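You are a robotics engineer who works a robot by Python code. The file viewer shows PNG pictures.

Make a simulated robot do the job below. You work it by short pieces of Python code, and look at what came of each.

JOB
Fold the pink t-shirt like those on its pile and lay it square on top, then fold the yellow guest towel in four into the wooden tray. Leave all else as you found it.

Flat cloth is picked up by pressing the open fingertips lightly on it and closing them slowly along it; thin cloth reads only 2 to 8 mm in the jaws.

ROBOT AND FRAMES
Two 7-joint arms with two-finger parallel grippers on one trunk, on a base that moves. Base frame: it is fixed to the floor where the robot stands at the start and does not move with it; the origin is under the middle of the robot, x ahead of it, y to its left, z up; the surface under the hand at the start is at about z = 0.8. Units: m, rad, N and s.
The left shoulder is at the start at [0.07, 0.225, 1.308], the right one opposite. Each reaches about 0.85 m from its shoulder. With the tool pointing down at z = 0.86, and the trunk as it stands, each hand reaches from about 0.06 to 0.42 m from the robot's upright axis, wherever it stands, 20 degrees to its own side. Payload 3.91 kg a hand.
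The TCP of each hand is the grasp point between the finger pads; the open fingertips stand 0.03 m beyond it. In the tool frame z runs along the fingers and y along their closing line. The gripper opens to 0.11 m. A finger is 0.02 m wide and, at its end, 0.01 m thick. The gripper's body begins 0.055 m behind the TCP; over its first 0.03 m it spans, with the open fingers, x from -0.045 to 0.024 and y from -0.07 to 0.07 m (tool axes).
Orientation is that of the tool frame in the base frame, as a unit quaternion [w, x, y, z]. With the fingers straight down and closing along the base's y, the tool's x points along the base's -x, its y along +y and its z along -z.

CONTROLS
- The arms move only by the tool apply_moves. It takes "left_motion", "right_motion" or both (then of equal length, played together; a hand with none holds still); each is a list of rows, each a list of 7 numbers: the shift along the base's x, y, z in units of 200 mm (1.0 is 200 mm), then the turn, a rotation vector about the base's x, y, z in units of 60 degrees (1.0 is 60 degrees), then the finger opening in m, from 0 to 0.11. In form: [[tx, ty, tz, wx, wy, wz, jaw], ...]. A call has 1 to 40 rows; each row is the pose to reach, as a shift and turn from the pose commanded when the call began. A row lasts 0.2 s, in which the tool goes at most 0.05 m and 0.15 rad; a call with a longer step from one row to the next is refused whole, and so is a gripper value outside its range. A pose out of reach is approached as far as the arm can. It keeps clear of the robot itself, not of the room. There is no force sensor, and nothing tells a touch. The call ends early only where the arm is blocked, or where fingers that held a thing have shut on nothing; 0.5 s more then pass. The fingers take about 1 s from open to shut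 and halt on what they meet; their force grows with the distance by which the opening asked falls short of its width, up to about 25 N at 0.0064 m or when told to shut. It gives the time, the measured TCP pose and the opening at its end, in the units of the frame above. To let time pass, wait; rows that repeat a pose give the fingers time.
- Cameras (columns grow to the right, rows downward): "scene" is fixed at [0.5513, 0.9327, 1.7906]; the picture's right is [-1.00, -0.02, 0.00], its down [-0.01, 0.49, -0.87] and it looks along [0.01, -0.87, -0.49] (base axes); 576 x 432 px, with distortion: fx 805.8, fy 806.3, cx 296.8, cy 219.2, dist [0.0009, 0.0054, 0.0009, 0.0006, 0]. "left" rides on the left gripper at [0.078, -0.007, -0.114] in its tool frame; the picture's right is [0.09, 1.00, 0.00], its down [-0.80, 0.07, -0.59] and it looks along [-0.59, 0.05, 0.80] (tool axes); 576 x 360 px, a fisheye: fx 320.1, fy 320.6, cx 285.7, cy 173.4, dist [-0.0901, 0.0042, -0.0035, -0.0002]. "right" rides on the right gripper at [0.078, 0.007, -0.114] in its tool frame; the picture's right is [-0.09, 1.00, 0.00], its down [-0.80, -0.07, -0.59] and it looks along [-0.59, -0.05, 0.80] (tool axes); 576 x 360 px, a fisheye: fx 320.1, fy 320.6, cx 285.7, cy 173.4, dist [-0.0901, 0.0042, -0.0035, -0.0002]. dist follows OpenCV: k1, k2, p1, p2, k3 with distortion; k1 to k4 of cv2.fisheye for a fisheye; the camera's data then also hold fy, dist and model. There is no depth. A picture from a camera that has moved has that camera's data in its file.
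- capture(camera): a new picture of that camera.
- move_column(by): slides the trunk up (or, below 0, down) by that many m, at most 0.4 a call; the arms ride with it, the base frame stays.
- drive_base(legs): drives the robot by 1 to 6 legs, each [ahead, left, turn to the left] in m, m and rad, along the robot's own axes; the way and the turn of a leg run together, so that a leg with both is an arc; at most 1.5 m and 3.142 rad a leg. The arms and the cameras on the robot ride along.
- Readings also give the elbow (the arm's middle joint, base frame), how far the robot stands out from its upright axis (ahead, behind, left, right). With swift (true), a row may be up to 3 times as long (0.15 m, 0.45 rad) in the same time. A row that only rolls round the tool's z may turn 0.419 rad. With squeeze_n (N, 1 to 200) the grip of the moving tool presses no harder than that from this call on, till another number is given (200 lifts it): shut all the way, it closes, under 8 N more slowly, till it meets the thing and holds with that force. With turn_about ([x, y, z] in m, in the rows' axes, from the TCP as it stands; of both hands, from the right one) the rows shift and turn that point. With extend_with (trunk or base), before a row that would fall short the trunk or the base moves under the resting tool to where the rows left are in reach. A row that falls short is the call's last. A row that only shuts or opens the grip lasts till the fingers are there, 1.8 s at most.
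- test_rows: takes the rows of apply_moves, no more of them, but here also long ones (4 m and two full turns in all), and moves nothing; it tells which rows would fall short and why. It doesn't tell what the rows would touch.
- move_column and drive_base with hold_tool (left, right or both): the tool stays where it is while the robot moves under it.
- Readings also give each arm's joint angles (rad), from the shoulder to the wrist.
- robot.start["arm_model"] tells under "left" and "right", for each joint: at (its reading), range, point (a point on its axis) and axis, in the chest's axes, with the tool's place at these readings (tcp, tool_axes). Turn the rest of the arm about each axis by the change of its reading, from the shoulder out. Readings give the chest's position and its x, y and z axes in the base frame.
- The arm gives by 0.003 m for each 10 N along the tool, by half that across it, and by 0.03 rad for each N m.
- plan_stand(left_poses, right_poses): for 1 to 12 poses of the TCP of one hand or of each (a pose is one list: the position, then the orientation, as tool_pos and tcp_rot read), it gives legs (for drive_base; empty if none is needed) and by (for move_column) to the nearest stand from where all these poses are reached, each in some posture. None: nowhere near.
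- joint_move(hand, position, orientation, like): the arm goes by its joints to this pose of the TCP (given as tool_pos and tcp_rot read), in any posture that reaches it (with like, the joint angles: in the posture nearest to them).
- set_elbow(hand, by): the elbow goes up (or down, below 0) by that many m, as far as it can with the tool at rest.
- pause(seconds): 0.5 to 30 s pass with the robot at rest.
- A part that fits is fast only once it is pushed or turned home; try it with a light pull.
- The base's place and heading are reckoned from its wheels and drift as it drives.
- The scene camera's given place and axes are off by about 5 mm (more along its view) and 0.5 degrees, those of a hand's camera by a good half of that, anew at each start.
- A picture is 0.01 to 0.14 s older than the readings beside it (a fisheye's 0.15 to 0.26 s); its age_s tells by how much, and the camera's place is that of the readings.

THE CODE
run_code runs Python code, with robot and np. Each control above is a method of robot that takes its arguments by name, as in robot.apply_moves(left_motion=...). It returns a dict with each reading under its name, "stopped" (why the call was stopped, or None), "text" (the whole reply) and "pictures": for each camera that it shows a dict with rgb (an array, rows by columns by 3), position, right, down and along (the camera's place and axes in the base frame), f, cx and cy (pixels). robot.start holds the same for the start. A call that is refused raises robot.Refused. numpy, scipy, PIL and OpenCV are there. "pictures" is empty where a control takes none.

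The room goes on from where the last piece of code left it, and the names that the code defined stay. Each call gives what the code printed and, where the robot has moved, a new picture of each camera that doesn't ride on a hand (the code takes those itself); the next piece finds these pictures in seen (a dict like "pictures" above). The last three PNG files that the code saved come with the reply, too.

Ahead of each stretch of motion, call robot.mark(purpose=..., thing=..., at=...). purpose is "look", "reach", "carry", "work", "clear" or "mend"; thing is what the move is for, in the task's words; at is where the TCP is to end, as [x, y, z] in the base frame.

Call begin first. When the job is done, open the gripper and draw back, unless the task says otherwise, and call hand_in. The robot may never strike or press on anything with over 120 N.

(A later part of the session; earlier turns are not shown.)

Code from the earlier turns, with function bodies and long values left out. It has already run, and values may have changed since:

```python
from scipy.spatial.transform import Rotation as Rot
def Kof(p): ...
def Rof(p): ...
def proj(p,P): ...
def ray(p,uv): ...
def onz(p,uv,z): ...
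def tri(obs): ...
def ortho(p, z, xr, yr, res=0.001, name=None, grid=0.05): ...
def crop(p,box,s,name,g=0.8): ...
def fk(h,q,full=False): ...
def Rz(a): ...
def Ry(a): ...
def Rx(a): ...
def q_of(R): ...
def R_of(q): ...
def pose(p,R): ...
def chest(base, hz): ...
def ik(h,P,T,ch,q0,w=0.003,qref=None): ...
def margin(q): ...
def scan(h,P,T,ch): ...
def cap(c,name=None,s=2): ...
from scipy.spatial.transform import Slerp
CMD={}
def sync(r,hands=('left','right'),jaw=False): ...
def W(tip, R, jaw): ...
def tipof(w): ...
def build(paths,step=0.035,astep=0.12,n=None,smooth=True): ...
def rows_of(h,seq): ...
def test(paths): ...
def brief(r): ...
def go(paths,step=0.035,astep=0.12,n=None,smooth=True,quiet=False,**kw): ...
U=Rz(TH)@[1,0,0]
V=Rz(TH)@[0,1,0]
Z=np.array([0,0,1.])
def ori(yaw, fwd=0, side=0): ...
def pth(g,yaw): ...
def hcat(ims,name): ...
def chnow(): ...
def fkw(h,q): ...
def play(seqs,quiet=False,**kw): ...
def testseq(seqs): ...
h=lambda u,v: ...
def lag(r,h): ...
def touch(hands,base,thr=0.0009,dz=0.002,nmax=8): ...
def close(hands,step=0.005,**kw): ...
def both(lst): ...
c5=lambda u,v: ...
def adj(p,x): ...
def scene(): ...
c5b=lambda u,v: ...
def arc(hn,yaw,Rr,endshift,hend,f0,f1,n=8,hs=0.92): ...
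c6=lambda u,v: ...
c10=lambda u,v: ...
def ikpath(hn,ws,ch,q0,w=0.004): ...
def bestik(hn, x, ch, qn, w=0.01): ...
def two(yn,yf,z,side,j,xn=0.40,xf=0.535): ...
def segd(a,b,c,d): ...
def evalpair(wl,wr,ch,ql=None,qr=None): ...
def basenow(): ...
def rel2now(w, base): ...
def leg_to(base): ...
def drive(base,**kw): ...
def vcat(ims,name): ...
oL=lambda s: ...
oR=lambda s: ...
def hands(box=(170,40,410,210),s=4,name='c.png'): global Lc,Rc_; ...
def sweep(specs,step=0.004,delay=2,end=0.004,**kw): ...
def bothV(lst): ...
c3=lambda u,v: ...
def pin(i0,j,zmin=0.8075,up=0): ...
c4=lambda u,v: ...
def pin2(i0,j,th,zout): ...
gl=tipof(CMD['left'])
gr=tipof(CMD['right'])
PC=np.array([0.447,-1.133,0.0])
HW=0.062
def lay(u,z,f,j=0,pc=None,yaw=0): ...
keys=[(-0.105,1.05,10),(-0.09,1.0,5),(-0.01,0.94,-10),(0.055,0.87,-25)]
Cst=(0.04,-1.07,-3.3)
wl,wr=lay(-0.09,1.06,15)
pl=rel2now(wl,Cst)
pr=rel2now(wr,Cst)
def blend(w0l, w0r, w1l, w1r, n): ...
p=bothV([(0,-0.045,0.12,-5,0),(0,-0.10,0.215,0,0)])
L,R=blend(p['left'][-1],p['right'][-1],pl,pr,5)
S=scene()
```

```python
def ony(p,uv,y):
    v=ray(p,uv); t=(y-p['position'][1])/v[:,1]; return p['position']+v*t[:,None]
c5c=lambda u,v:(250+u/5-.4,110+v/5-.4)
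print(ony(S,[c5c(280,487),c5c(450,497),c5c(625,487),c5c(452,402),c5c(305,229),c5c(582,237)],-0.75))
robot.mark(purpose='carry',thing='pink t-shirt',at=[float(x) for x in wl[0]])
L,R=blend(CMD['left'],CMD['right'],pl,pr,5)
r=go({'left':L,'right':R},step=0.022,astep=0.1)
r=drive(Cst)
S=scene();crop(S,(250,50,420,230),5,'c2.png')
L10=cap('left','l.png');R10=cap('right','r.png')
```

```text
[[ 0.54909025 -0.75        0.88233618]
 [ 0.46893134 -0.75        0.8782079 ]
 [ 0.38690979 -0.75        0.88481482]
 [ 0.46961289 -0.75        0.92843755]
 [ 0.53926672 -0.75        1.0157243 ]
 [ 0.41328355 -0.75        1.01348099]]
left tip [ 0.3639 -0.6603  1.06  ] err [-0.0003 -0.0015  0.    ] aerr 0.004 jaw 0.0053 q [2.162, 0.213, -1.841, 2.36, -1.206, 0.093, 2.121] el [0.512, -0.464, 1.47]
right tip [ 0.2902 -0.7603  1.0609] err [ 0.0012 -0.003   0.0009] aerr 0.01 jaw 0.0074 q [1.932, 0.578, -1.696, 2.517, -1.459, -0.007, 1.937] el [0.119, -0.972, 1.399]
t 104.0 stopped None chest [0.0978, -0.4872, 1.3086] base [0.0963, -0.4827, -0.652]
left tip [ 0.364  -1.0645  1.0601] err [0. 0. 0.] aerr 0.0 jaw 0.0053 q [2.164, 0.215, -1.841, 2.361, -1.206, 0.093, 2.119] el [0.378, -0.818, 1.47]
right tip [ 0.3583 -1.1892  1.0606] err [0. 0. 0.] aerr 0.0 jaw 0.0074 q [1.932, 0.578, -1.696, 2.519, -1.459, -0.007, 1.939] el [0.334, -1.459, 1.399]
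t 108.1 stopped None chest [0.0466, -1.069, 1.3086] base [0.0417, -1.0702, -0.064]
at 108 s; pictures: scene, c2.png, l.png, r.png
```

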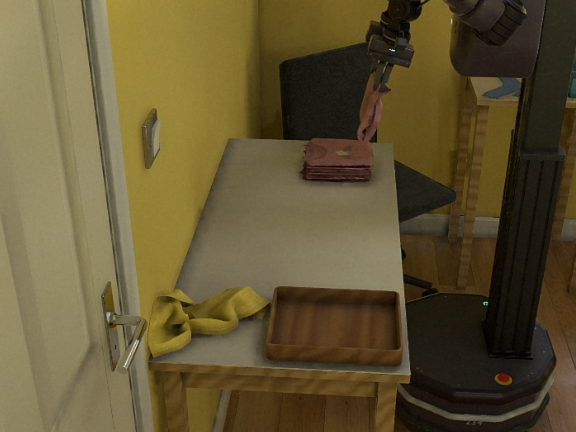

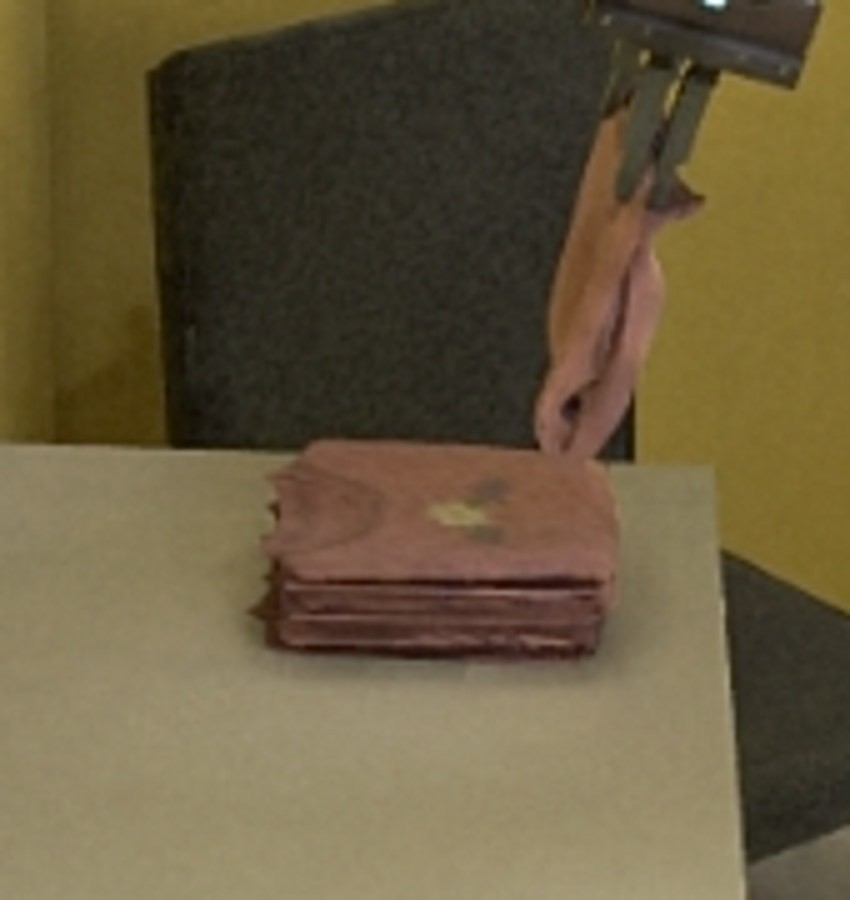

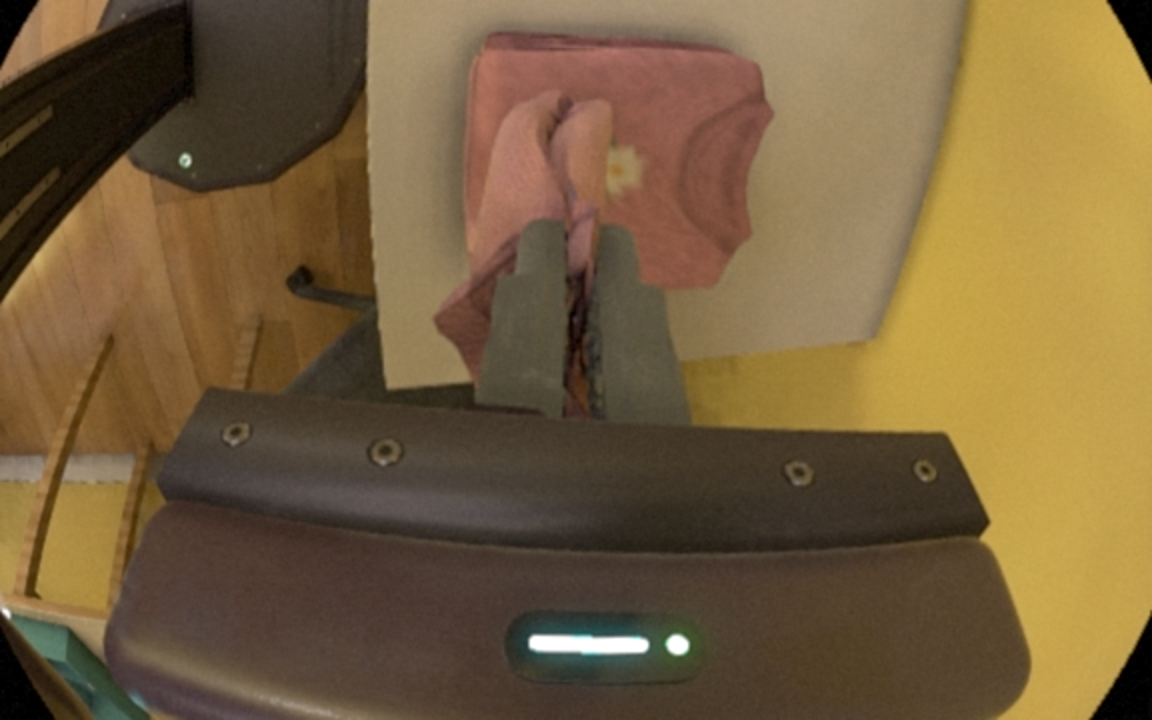

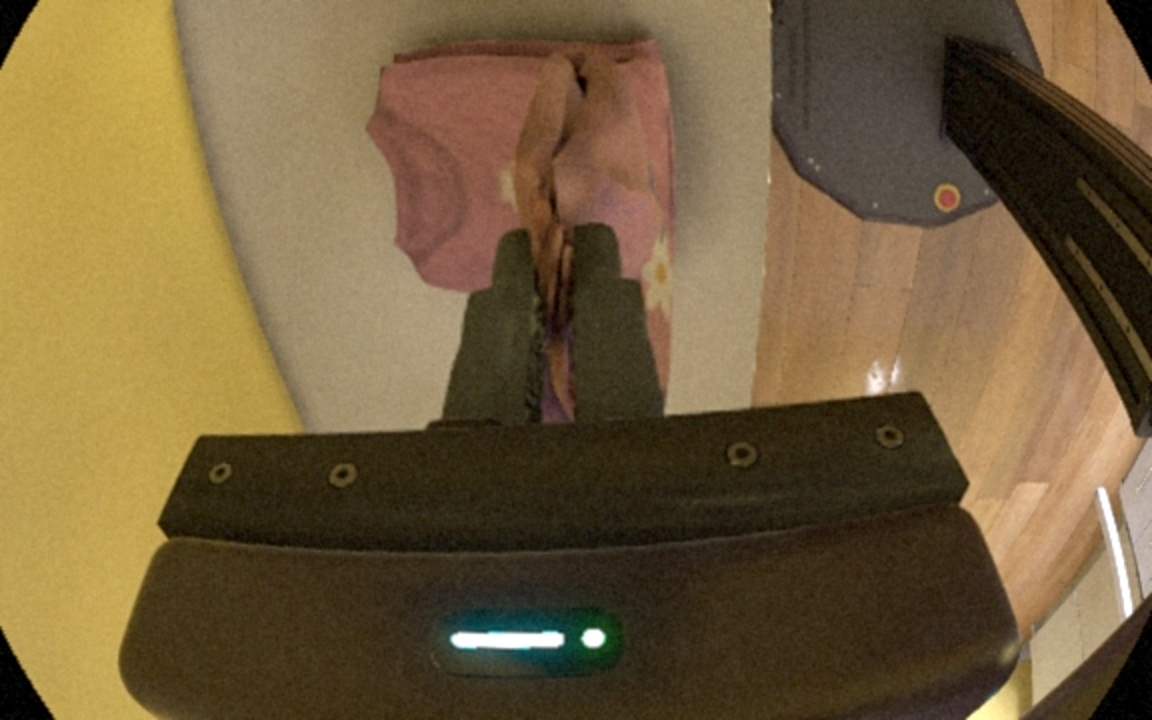

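```python
print('collarL',tri([(L10,h(775,113)),(R10,h(394,243))]))
print('collarR',tri([(L10,h(751,236)),(R10,h(365,127))]))
print('shR',tri([(L10,h(716,287)),(R10,h(381,69))]))
a=ortho(L10,0.849,(0.31,0.6),(-1.26,-1.0),0.0005,grid=0.02);b=ortho(R10,0.849,(0.31,0.6),(-1.26,-1.0),0.0005,grid=0.02)
hcat([a,b],'o.png')
c5d=lambda u,v:(250+u/5-.4,50+v/5-.4)
print('bottom L',tri([(L10,h(570,97)),(S,c5d(565,455))]))
print(ony(S,[c5d(565,457),c5d(640,205),c5d(612,585),c5d(283,578)],-1.05))
```

```text
collarL (array([ 0.56421669, -1.0881724 ,  0.84547786]), [0.0017, 0.0017])
collarR (array([ 0.55675324, -1.18054295,  0.85068586]), [0.0018, 0.0018])
shR (array([ 0.53180582, -1.2186863 ,  0.85389091]), [0.0012, 0.0012])
bottom L (array([ 0.40016064, -1.05816949,  0.91956481]), [0.0003, 0.0003])
[[ 0.40039657 -1.05        0.92184297]
 [ 0.36840608 -1.05        1.06290428]
 [ 0.37161929 -1.05        0.84718551]
 [ 0.54920602 -1.05        0.84884746]]
at 108 s; pictures: o.png
```

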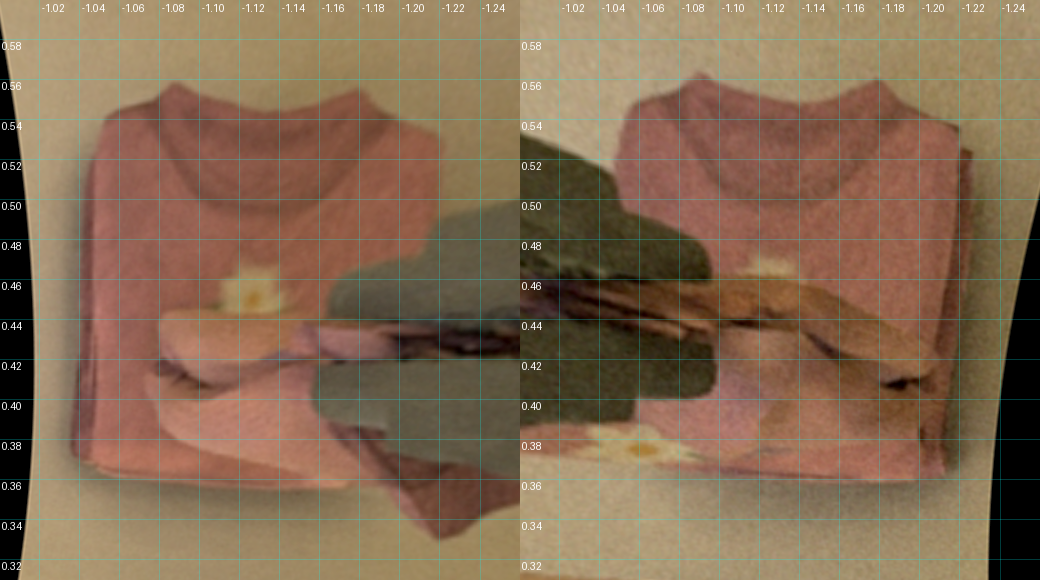

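```python
print(onz(R10,[h(560,54),h(600,55)],0.925),onz(L10,[h(555,90),h(600,100)],0.925))
PC=np.array([0.459,-1.127,0.0]); HW=0.0622
ks=[(-0.075,1.02,-5),(-0.06,0.992,-15),(-0.02,0.97,-20),(0.02,0.925,-22),(0.044,0.872,-22)]
ws=[lay(*k) for k in ks]
print(testseq(build({'left':[w[0] for w in ws],'right':[w[1] for w in ws]},step=0.015)))
for k in ks: print(evalpair(*lay(*k),chnow(),np.array([1.5,0.4,-1.9,1.7,-1.1,0,1.2]),np.array([1.5,0.4,-1.9,1.7,-1.1,0,1.2]))[2:])
```

```text
[[ 0.39430199 -1.22009572  0.925     ]
 [ 0.37635001 -1.21772949  0.925     ]] [[ 0.39205274 -1.05308671  0.925     ]
 [ 0.41324661 -1.05877706  0.925     ]]
every row is in reach
(np.float64(0.0002537322619946721), np.float64(0.33132085291016233), np.float64(0.12438692363812683))
(np.float64(0.00014398734170531418), np.float64(0.3546546085670712), np.float64(0.12107202541807494))
(np.float64(0.00024715528867170464), np.float64(0.34541218604649204), np.float64(0.10596525948792625))
(np.float64(0.0004406761157929806), np.float64(0.32361159421926966), np.float64(0.08985785018379942))
(np.float64(0.0007476899022529621), np.float64(0.30193531802631557), np.float64(0.07943441436745627))
at 108 s; pictures: scene
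```

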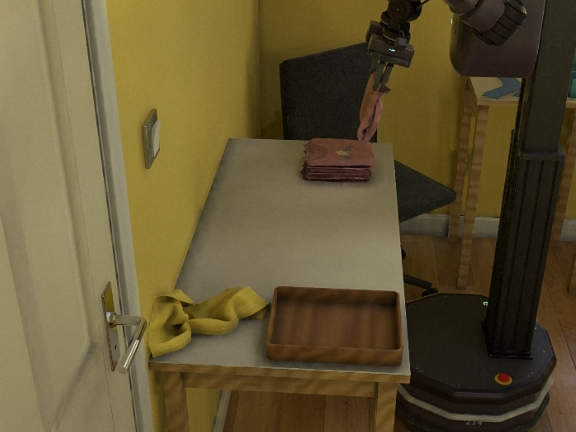

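```python
PC=np.array([0.459,-1.125,0.0])
def laygo(ks,step=0.015,**kw):
    ws=[lay(*k,yaw=-1) for k in ks]; return go({'left':[w[0] for w in ws],'right':[w[1] for w in ws]},step=step,astep=0.08,**kw)
robot.mark(purpose='carry',thing='pink t-shirt',at=[0.515,-1.065,0.90])
r=laygo([(-0.085,1.025,-5),(-0.075,1.0,-18)])
def look3():
    global S,Lc,Rc_
    S=scene();crop(S,(270,70,410,200),7,'c2.png'); hands((120,0,456,220),3)
look3()
```

```text
left tip [ 0.3889 -1.0565  0.9997] err [ 0.0001  0.0009 -0.0003] aerr 0.004 jaw 0.0052 q [1.925, 0.278, -2.04, 1.888, -1.117, 0.524, 1.571] el [0.408, -0.8, 1.402]
right tip [ 0.3796 -1.1804  1.    ] err [ 0.     0.001 -0.   ] aerr 0.002 jaw 0.0073 q [1.881, 0.485, -2.005, 1.983, -1.234, 0.447, 1.468] el [0.352, -1.437, 1.385]
t 110.2 stopped None chest [0.0487, -1.068, 1.3085] base [0.0418, -1.0703, -0.064]
at 111 s; pictures: scene, c2.png, c.png
```

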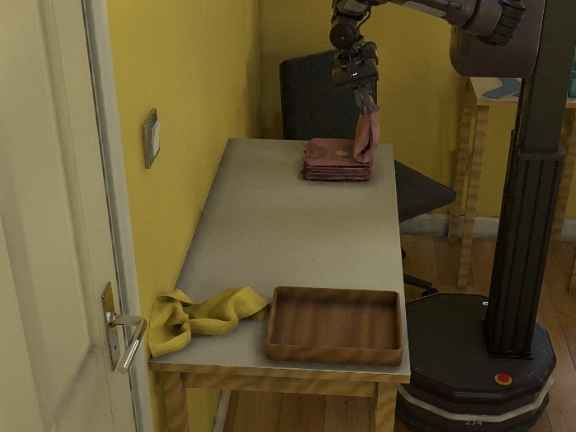

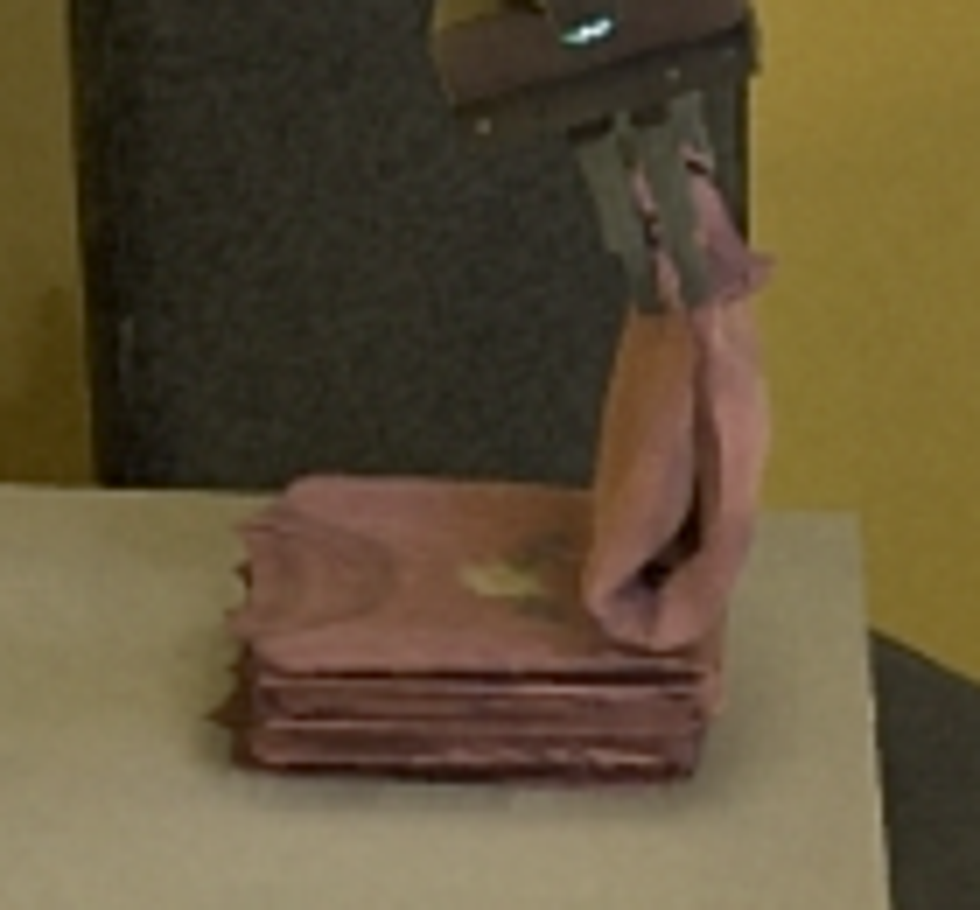

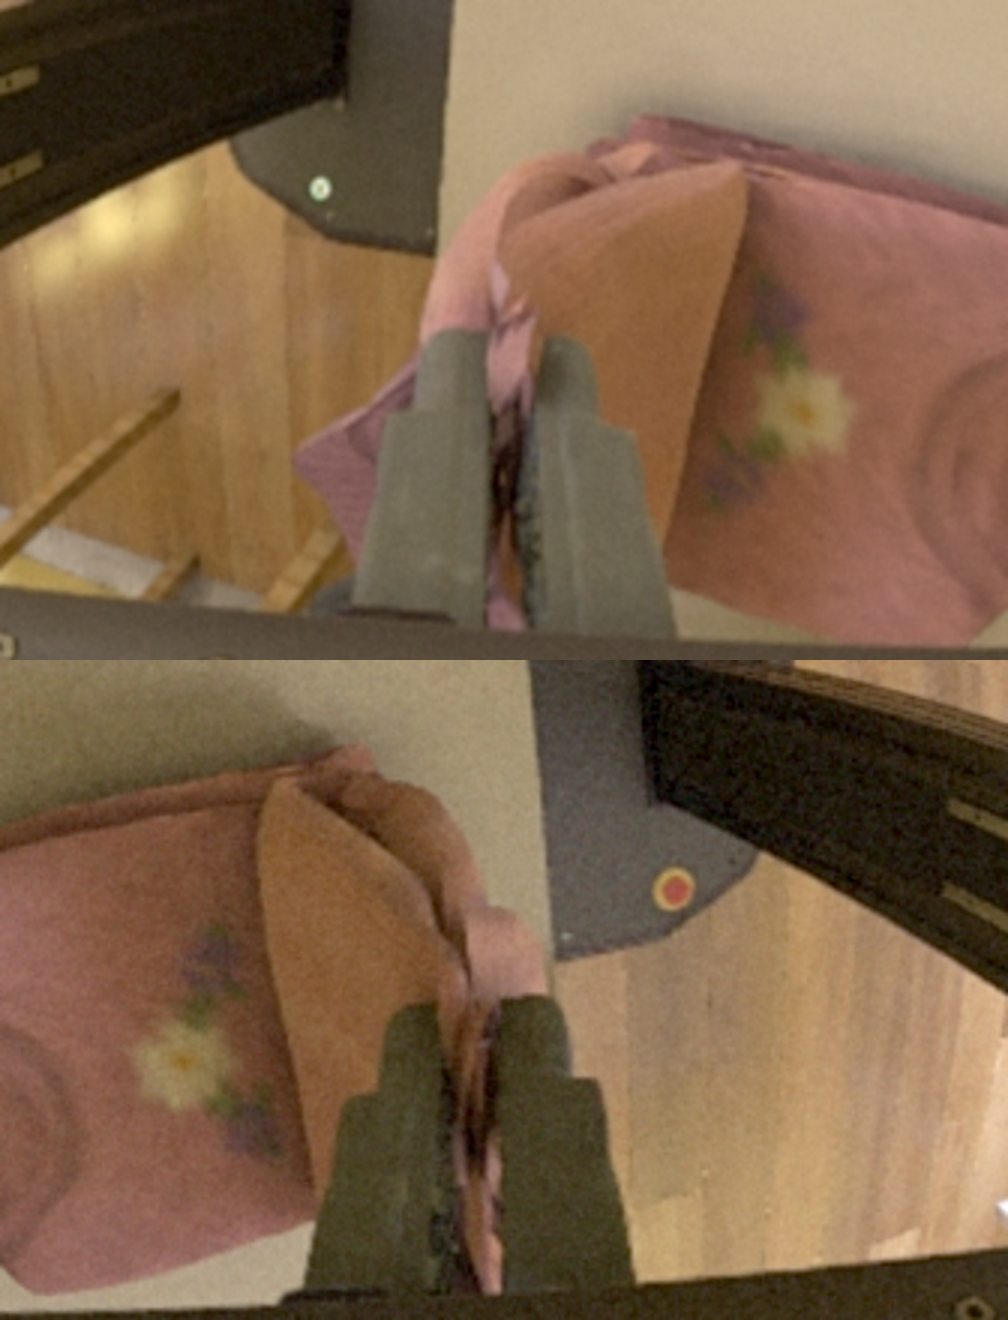

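```python
ks=[(-0.108,0.997,-18),(-0.09,0.982,-20),(-0.04,0.962,-22)]
ws=[lay(*k,yaw=-1) for k in ks+[(0.006,0.925,-22),(0.044,0.875,-22)]]
t=testseq(build({'left':[w[0] for w in ws],'right':[w[1] for w in ws]},step=0.012)); print(t)
if t=='every row is in reach':
    r=laygo(ks,step=0.01)
    look3()
```

```text
every row is in reach
left tip [ 0.4232 -1.059   0.9622] err [-0.0007  0.0009  0.0002] aerr 0.004 jaw 0.0052 q [1.84, 0.183, -2.135, 1.651, -1.1, 0.597, 1.419] el [0.419, -0.828, 1.378]
right tip [ 0.4138 -1.183   0.9621] err [-0.0008  0.0011  0.0001] aerr 0.006 jaw 0.0072 q [1.801, 0.384, -2.091, 1.738, -1.21, 0.508, 1.314] el [0.37, -1.41, 1.365]
t 115.2 stopped None chest [0.048, -1.0681, 1.309] base [0.0417, -1.0703, -0.064]
at 116 s; pictures: scene, c2.png, c.png
```

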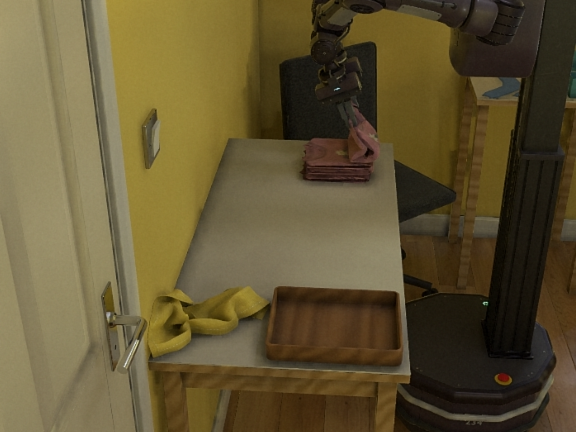

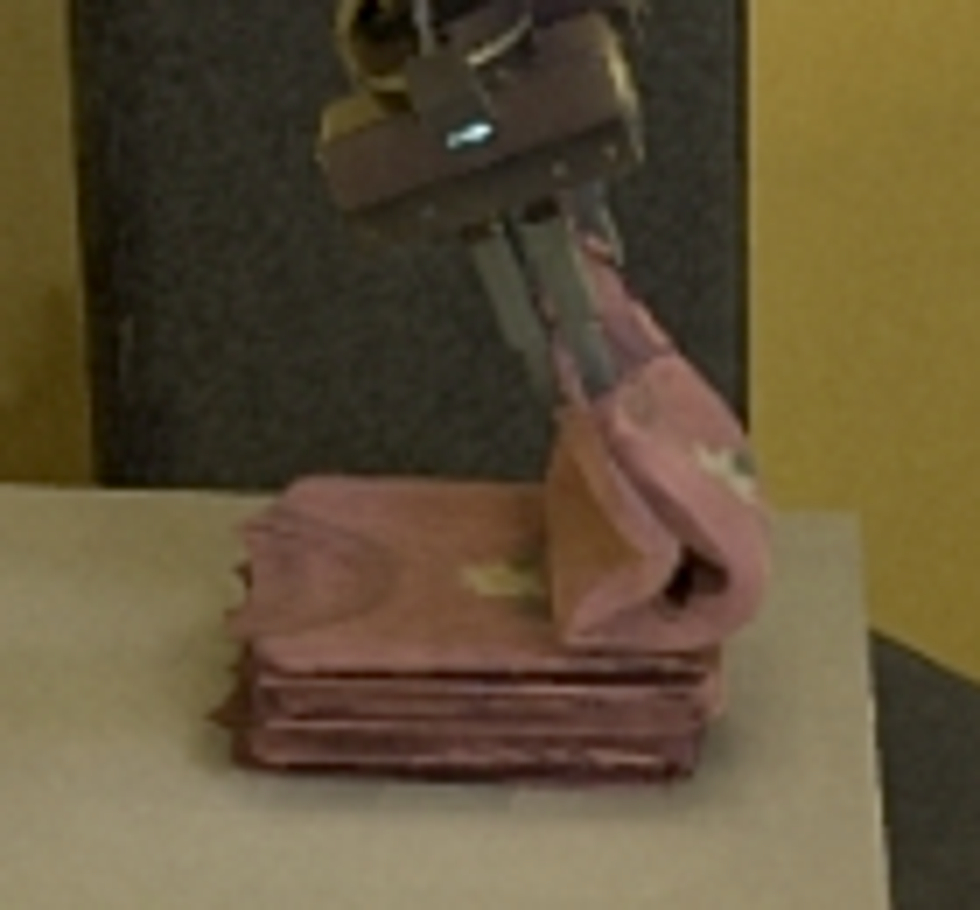

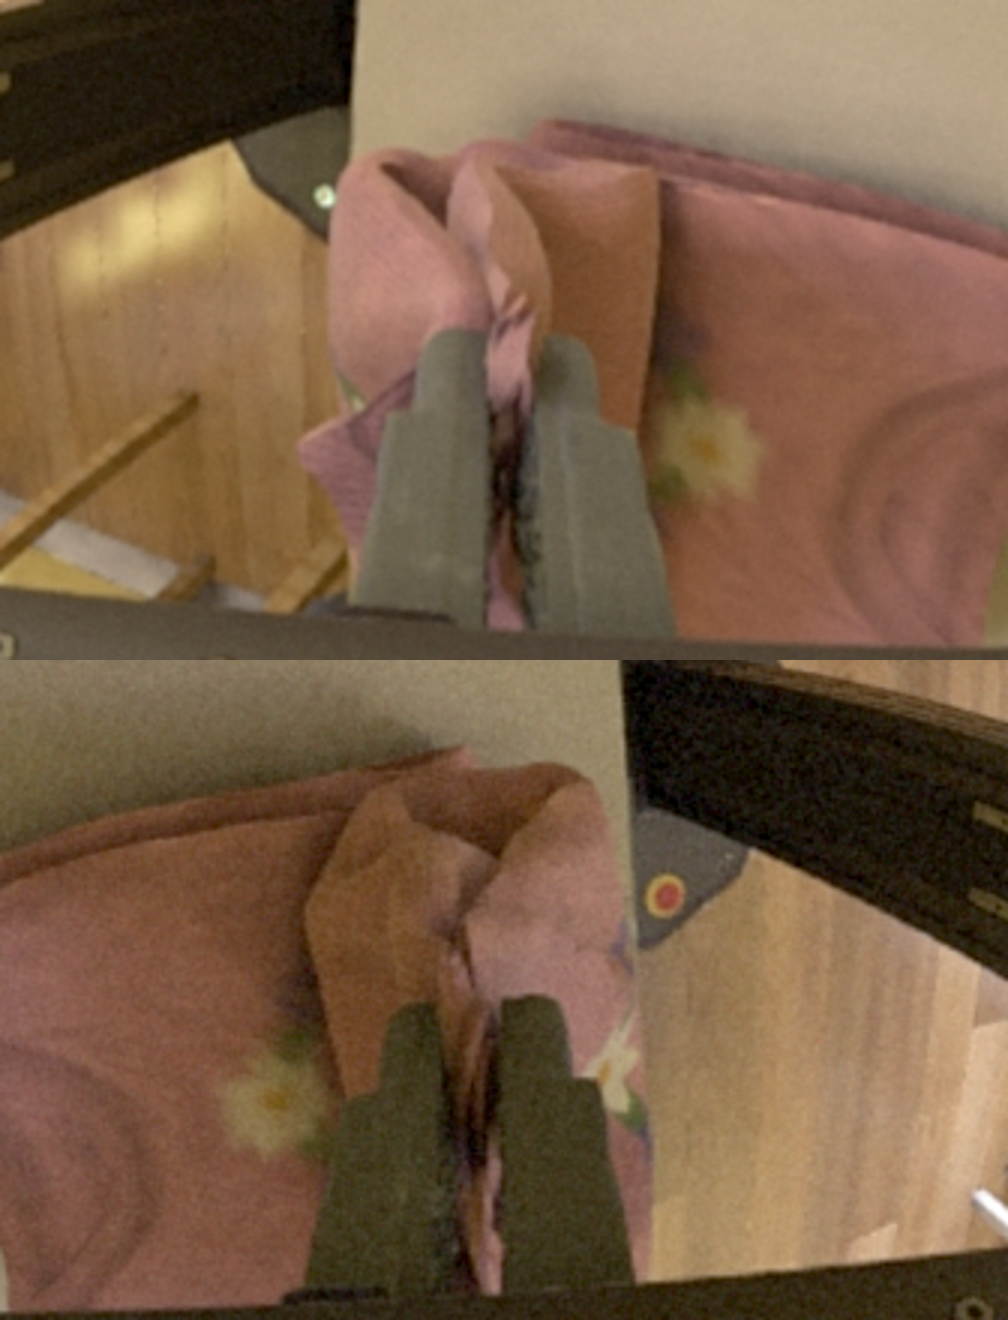

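```python
ks=[(-0.06,0.995,-20),(-0.085,1.02,-18),(-0.12,1.015,-18)]
ws=[lay(*k,yaw=-1) for k in ks+[(-0.12,0.983,-20),(-0.04,0.96,-22),(0.044,0.875,-22)]]
t=testseq(build({'left':[w[0] for w in ws],'right':[w[1] for w in ws]},step=0.012)); print(t)
if t=='every row is in reach':
    robot.mark(purpose='mend',thing='pink t-shirt',at=[0.35,-1.055,1.04])
    r=laygo(ks,step=0.012)
    look3()
```

```text
every row is in reach
left tip [ 0.3438 -1.0533  1.0154] err [-0.0002  0.0006  0.0004] aerr 0.004 jaw 0.0052 q [1.948, 0.321, -1.974, 2.056, -1.121, 0.496, 1.705] el [0.404, -0.788, 1.407]
right tip [ 0.3347 -1.1772  1.0149] err [ 0.0001  0.0007 -0.0001] aerr 0.005 jaw 0.0072 q [1.953, 0.522, -2.005, 2.159, -1.182, 0.459, 1.606] el [0.341, -1.446, 1.4]
t 118.2 stopped None chest [0.0469, -1.068, 1.3077] base [0.0417, -1.0703, -0.064]
at 119 s; pictures: scene, c2.png, c.png
```

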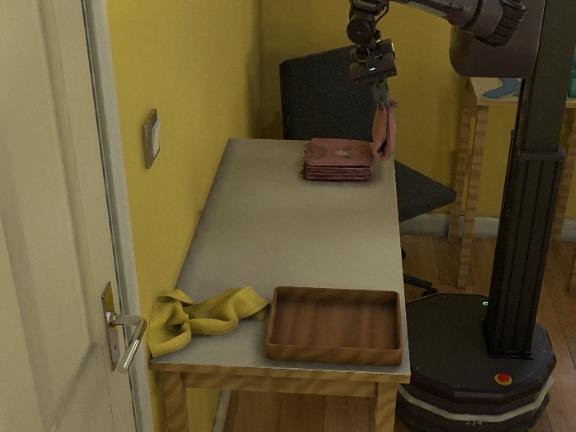

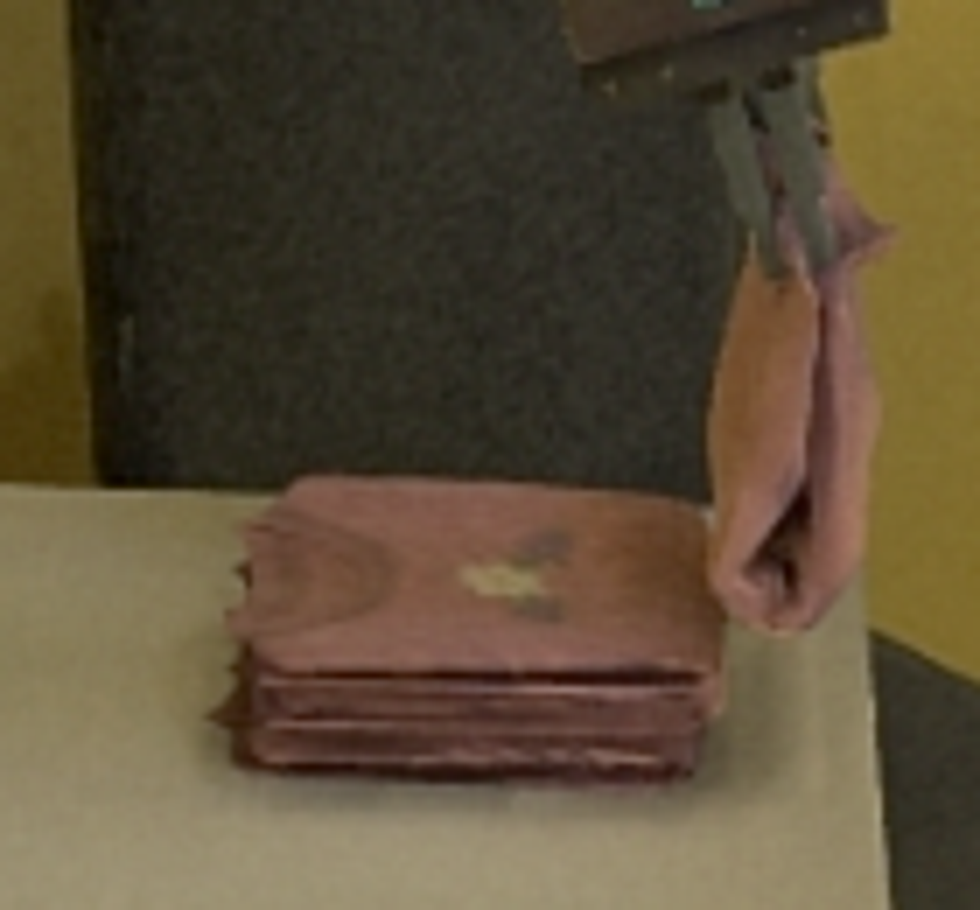

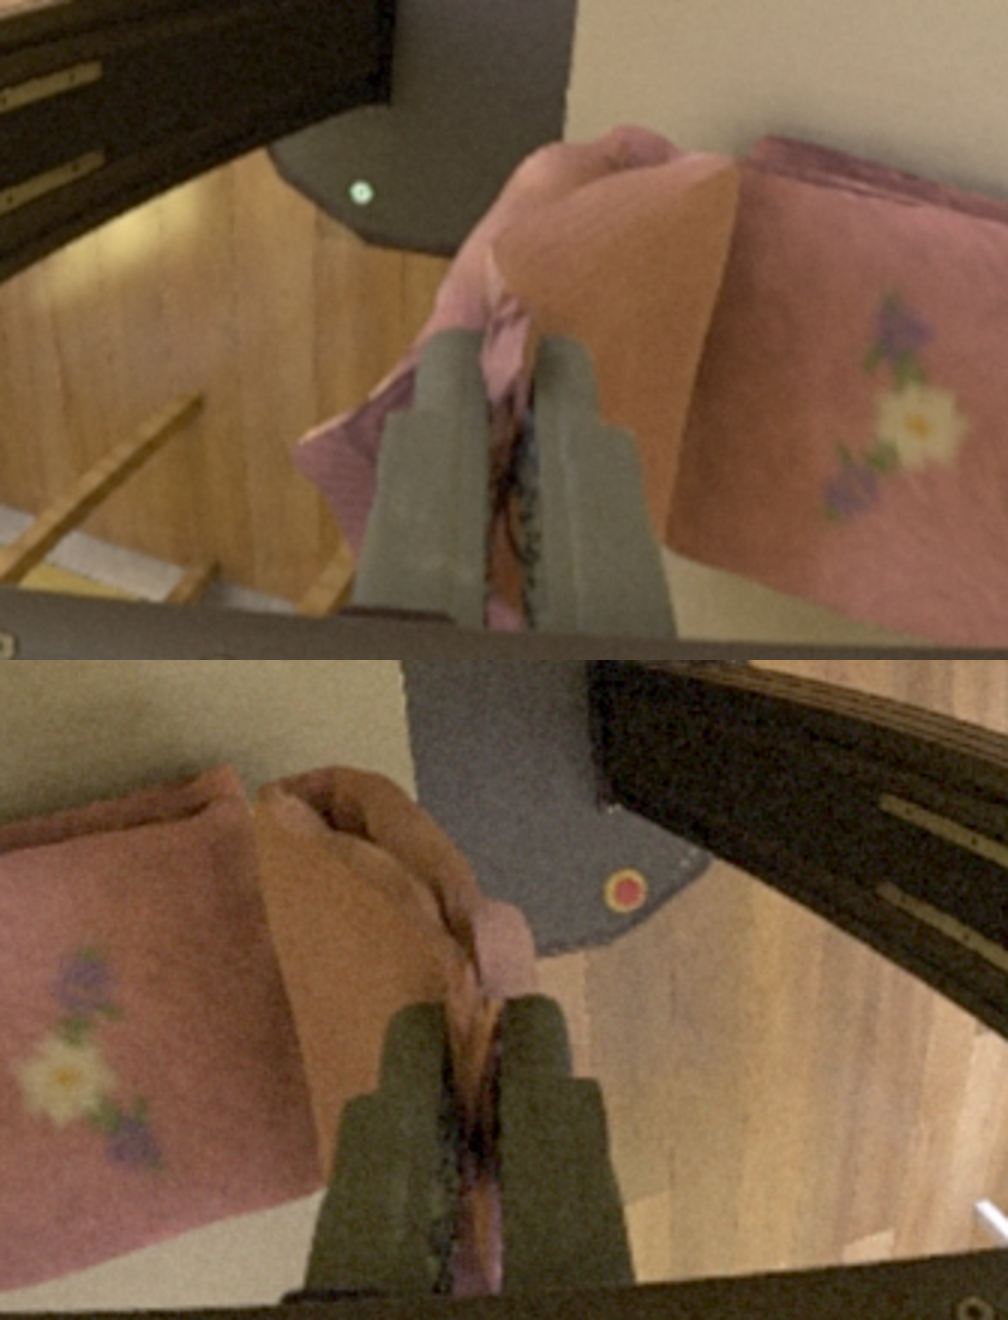

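```python
robot.mark(purpose='carry',thing='pink t-shirt',at=[0.515,-1.065,0.90])
r=laygo([(-0.116,0.984,-20),(-0.085,0.976,-22),(-0.04,0.962,-22),(-0.005,0.938,-22)],step=0.01)
look3()
```

```text
left tip [ 0.459  -1.0618  0.9379] err [ 0.0002  0.0008 -0.    ] aerr 0.007 jaw 0.0052 q [1.791, 0.112, -2.199, 1.471, -1.082, 0.637, 1.316] el [0.422, -0.849, 1.362]
right tip [ 0.4495 -1.1857  0.9381] err [0.     0.001  0.0001] aerr 0.003 jaw 0.0073 q [1.785, 0.291, -2.183, 1.564, -1.148, 0.567, 1.229] el [0.38, -1.385, 1.359]
t 122.7 stopped None chest [0.0487, -1.0682, 1.3083] base [0.0417, -1.0703, -0.064]
at 123 s; pictures: scene, c2.png, c.png
```

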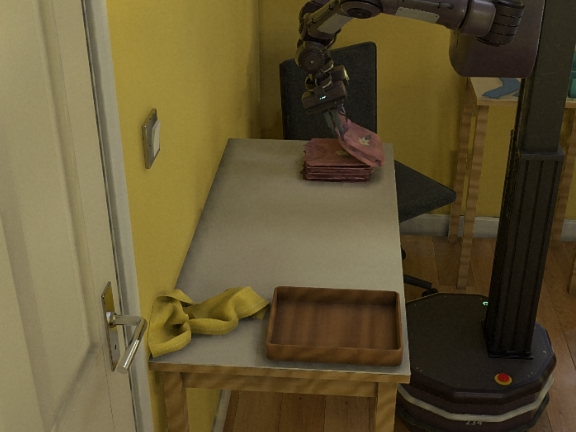

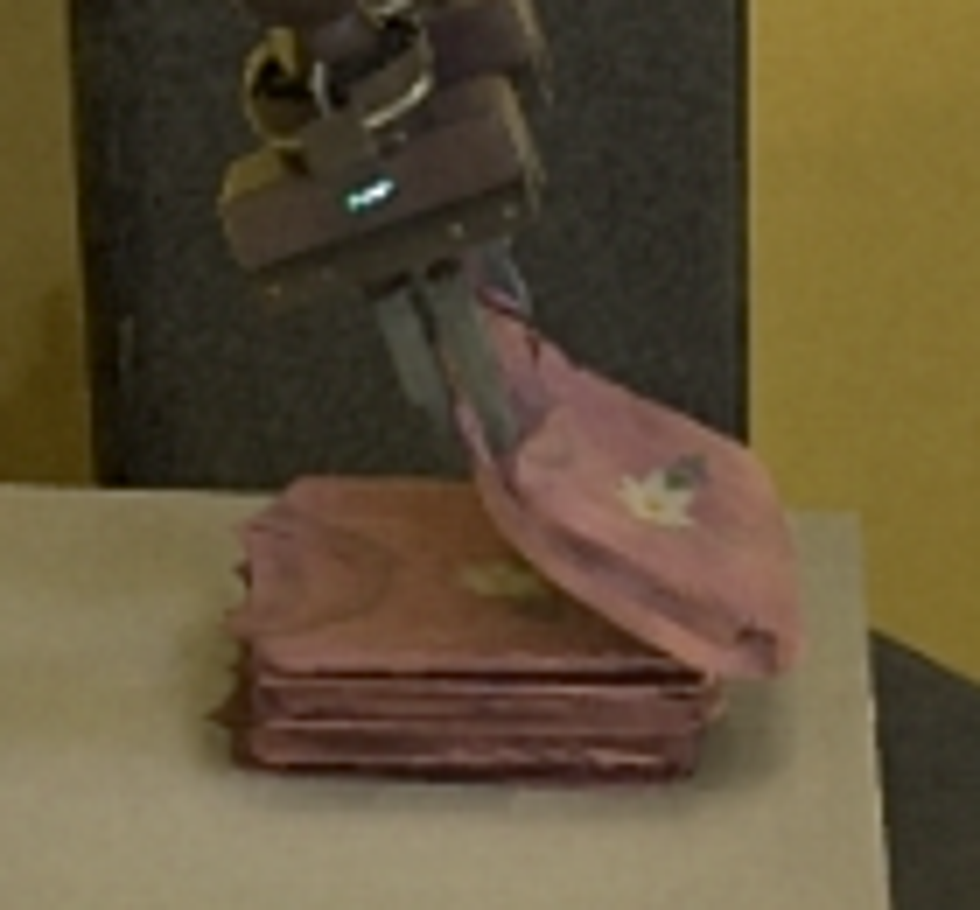

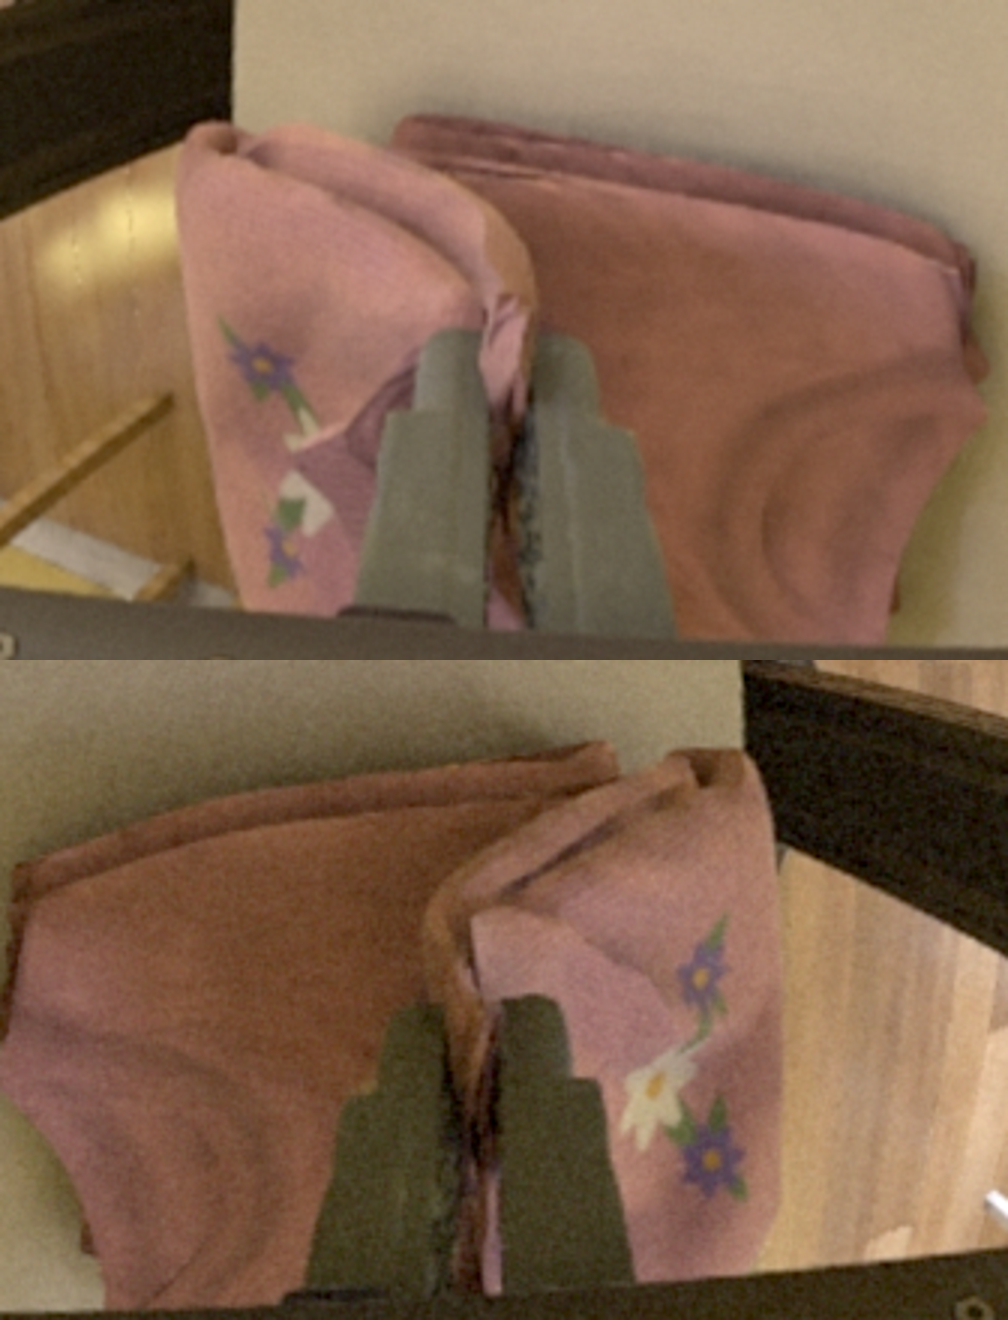

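```python
r=laygo([(0.026,0.905,-23),(0.042,0.878,-24)],step=0.009)
look3()
a=ortho(Lc,0.862,(0.31,0.6),(-1.26,-1.0),0.0005,grid=0.02);b=ortho(Rc_,0.862,(0.31,0.6),(-1.26,-1.0),0.0005,grid=0.02)
hcat([a,b],'o.png')
```

```text
t: 125.7
left_tool_pos: [0.5156, -1.0663, 0.9096]
left_tcp_rot: [-0.151, 0.718, 0.665, -0.141]
left_grip_width: 0.0052
left_joint angles: [1.733, -0.11, -2.522, 1.169, -0.777, 0.887, 1.358]
left_elbow: [0.419, -0.911, 1.339]
left hand out of reach, approached as far as the arm can: row 10 (row 10: the arm would meet the other arm; short by 0.005 m and 0.0 rad)
right_tool_pos: [0.5083, -1.1901, 0.9055]
right_tcp_rot: [-0.143, -0.665, 0.716, 0.153]
right_grip_width: 0.0074
right_joint angles: [1.618, 0.112, -2.281, 1.152, -1.15, 0.681, 1.028]
right_elbow: [0.396, -1.334, 1.308]
left joints allow a turn about the tool's z of: [2.793, 0.0]
right joints allow a turn about the tool's z of: [0.0, -4.189]
trunk travel left (down, up): [-0.804, 0.136]
robot x, y, heading: [0.0417, -1.0703, -0.064]
stands out: [0.61, 0.26, 0.28, 0.32]
chest position: [0.0488, -1.0679, 1.3072]
chest axes: [[0.9979, -0.0643, -0.0051], [0.0643, 0.9979, 0.0002], [0.0051, -0.0005, 1.0]]
Traceback (most recent call last):
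  File "code54", line 2, in <module>
    r=laygo([(0.026,0.905,-23),(0.042,0.878,-24)],step=0.009)
  File "code50", line 4, in laygo
    ws=[lay(*k,yaw=-1) for k in ks]; return go({'left':[w[0] for w in ws],'right':[w[1] for w in ws]},step=step,astep=0.08,**kw)
                                            ~~^^^^^^^^^^^^^^^^^^^^^^^^^^^^^^^^^^^^^^^^^^^^^^^^^^^^^^^^^^^^^^^^^^^^^^^^^^^^^^^^^^
  File "code9", line 53, in go
    def go(paths,step=0.035,astep=0.12,n=None,smooth=True,quiet=False,**kw): return play(build(paths,step,astep,n,smooth),quiet,**kw)
                                                                                    ~~~~^^^^^^^^^^^^^^^^^^^^^^^^^^^^^^^^^^^^^^^^^^^^^
  File "code12", line 9, in play
    print(r['text']); sync(r,tuple(seqs)); raise RuntimeError('call ended early')
                                           ^^^^^^^^^^^^^^^^^^^^^^^^^^^^^^^^^^^^^^
RuntimeError: call ended early
at 126 s; pictures: scene
```

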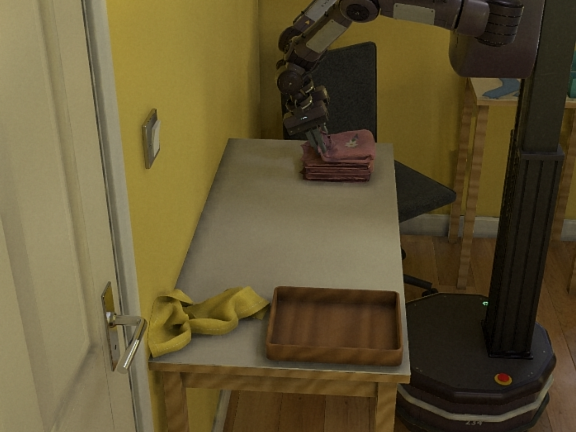

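```python
look3()
a=ortho(Lc,0.865,(0.31,0.6),(-1.26,-1.0),0.0005,grid=0.02);b=ortho(Rc_,0.865,(0.31,0.6),(-1.26,-1.0),0.0005,grid=0.02)
hcat([a,b],'o.png'); print(tipof(CMD['left']),tipof(CMD['right']))
```

```text
[ 0.50350603 -1.0654212   0.88215982] [ 0.49603656 -1.18923173  0.8781348 ]
at 126 s; pictures: c2.png, c.png, o.png
```

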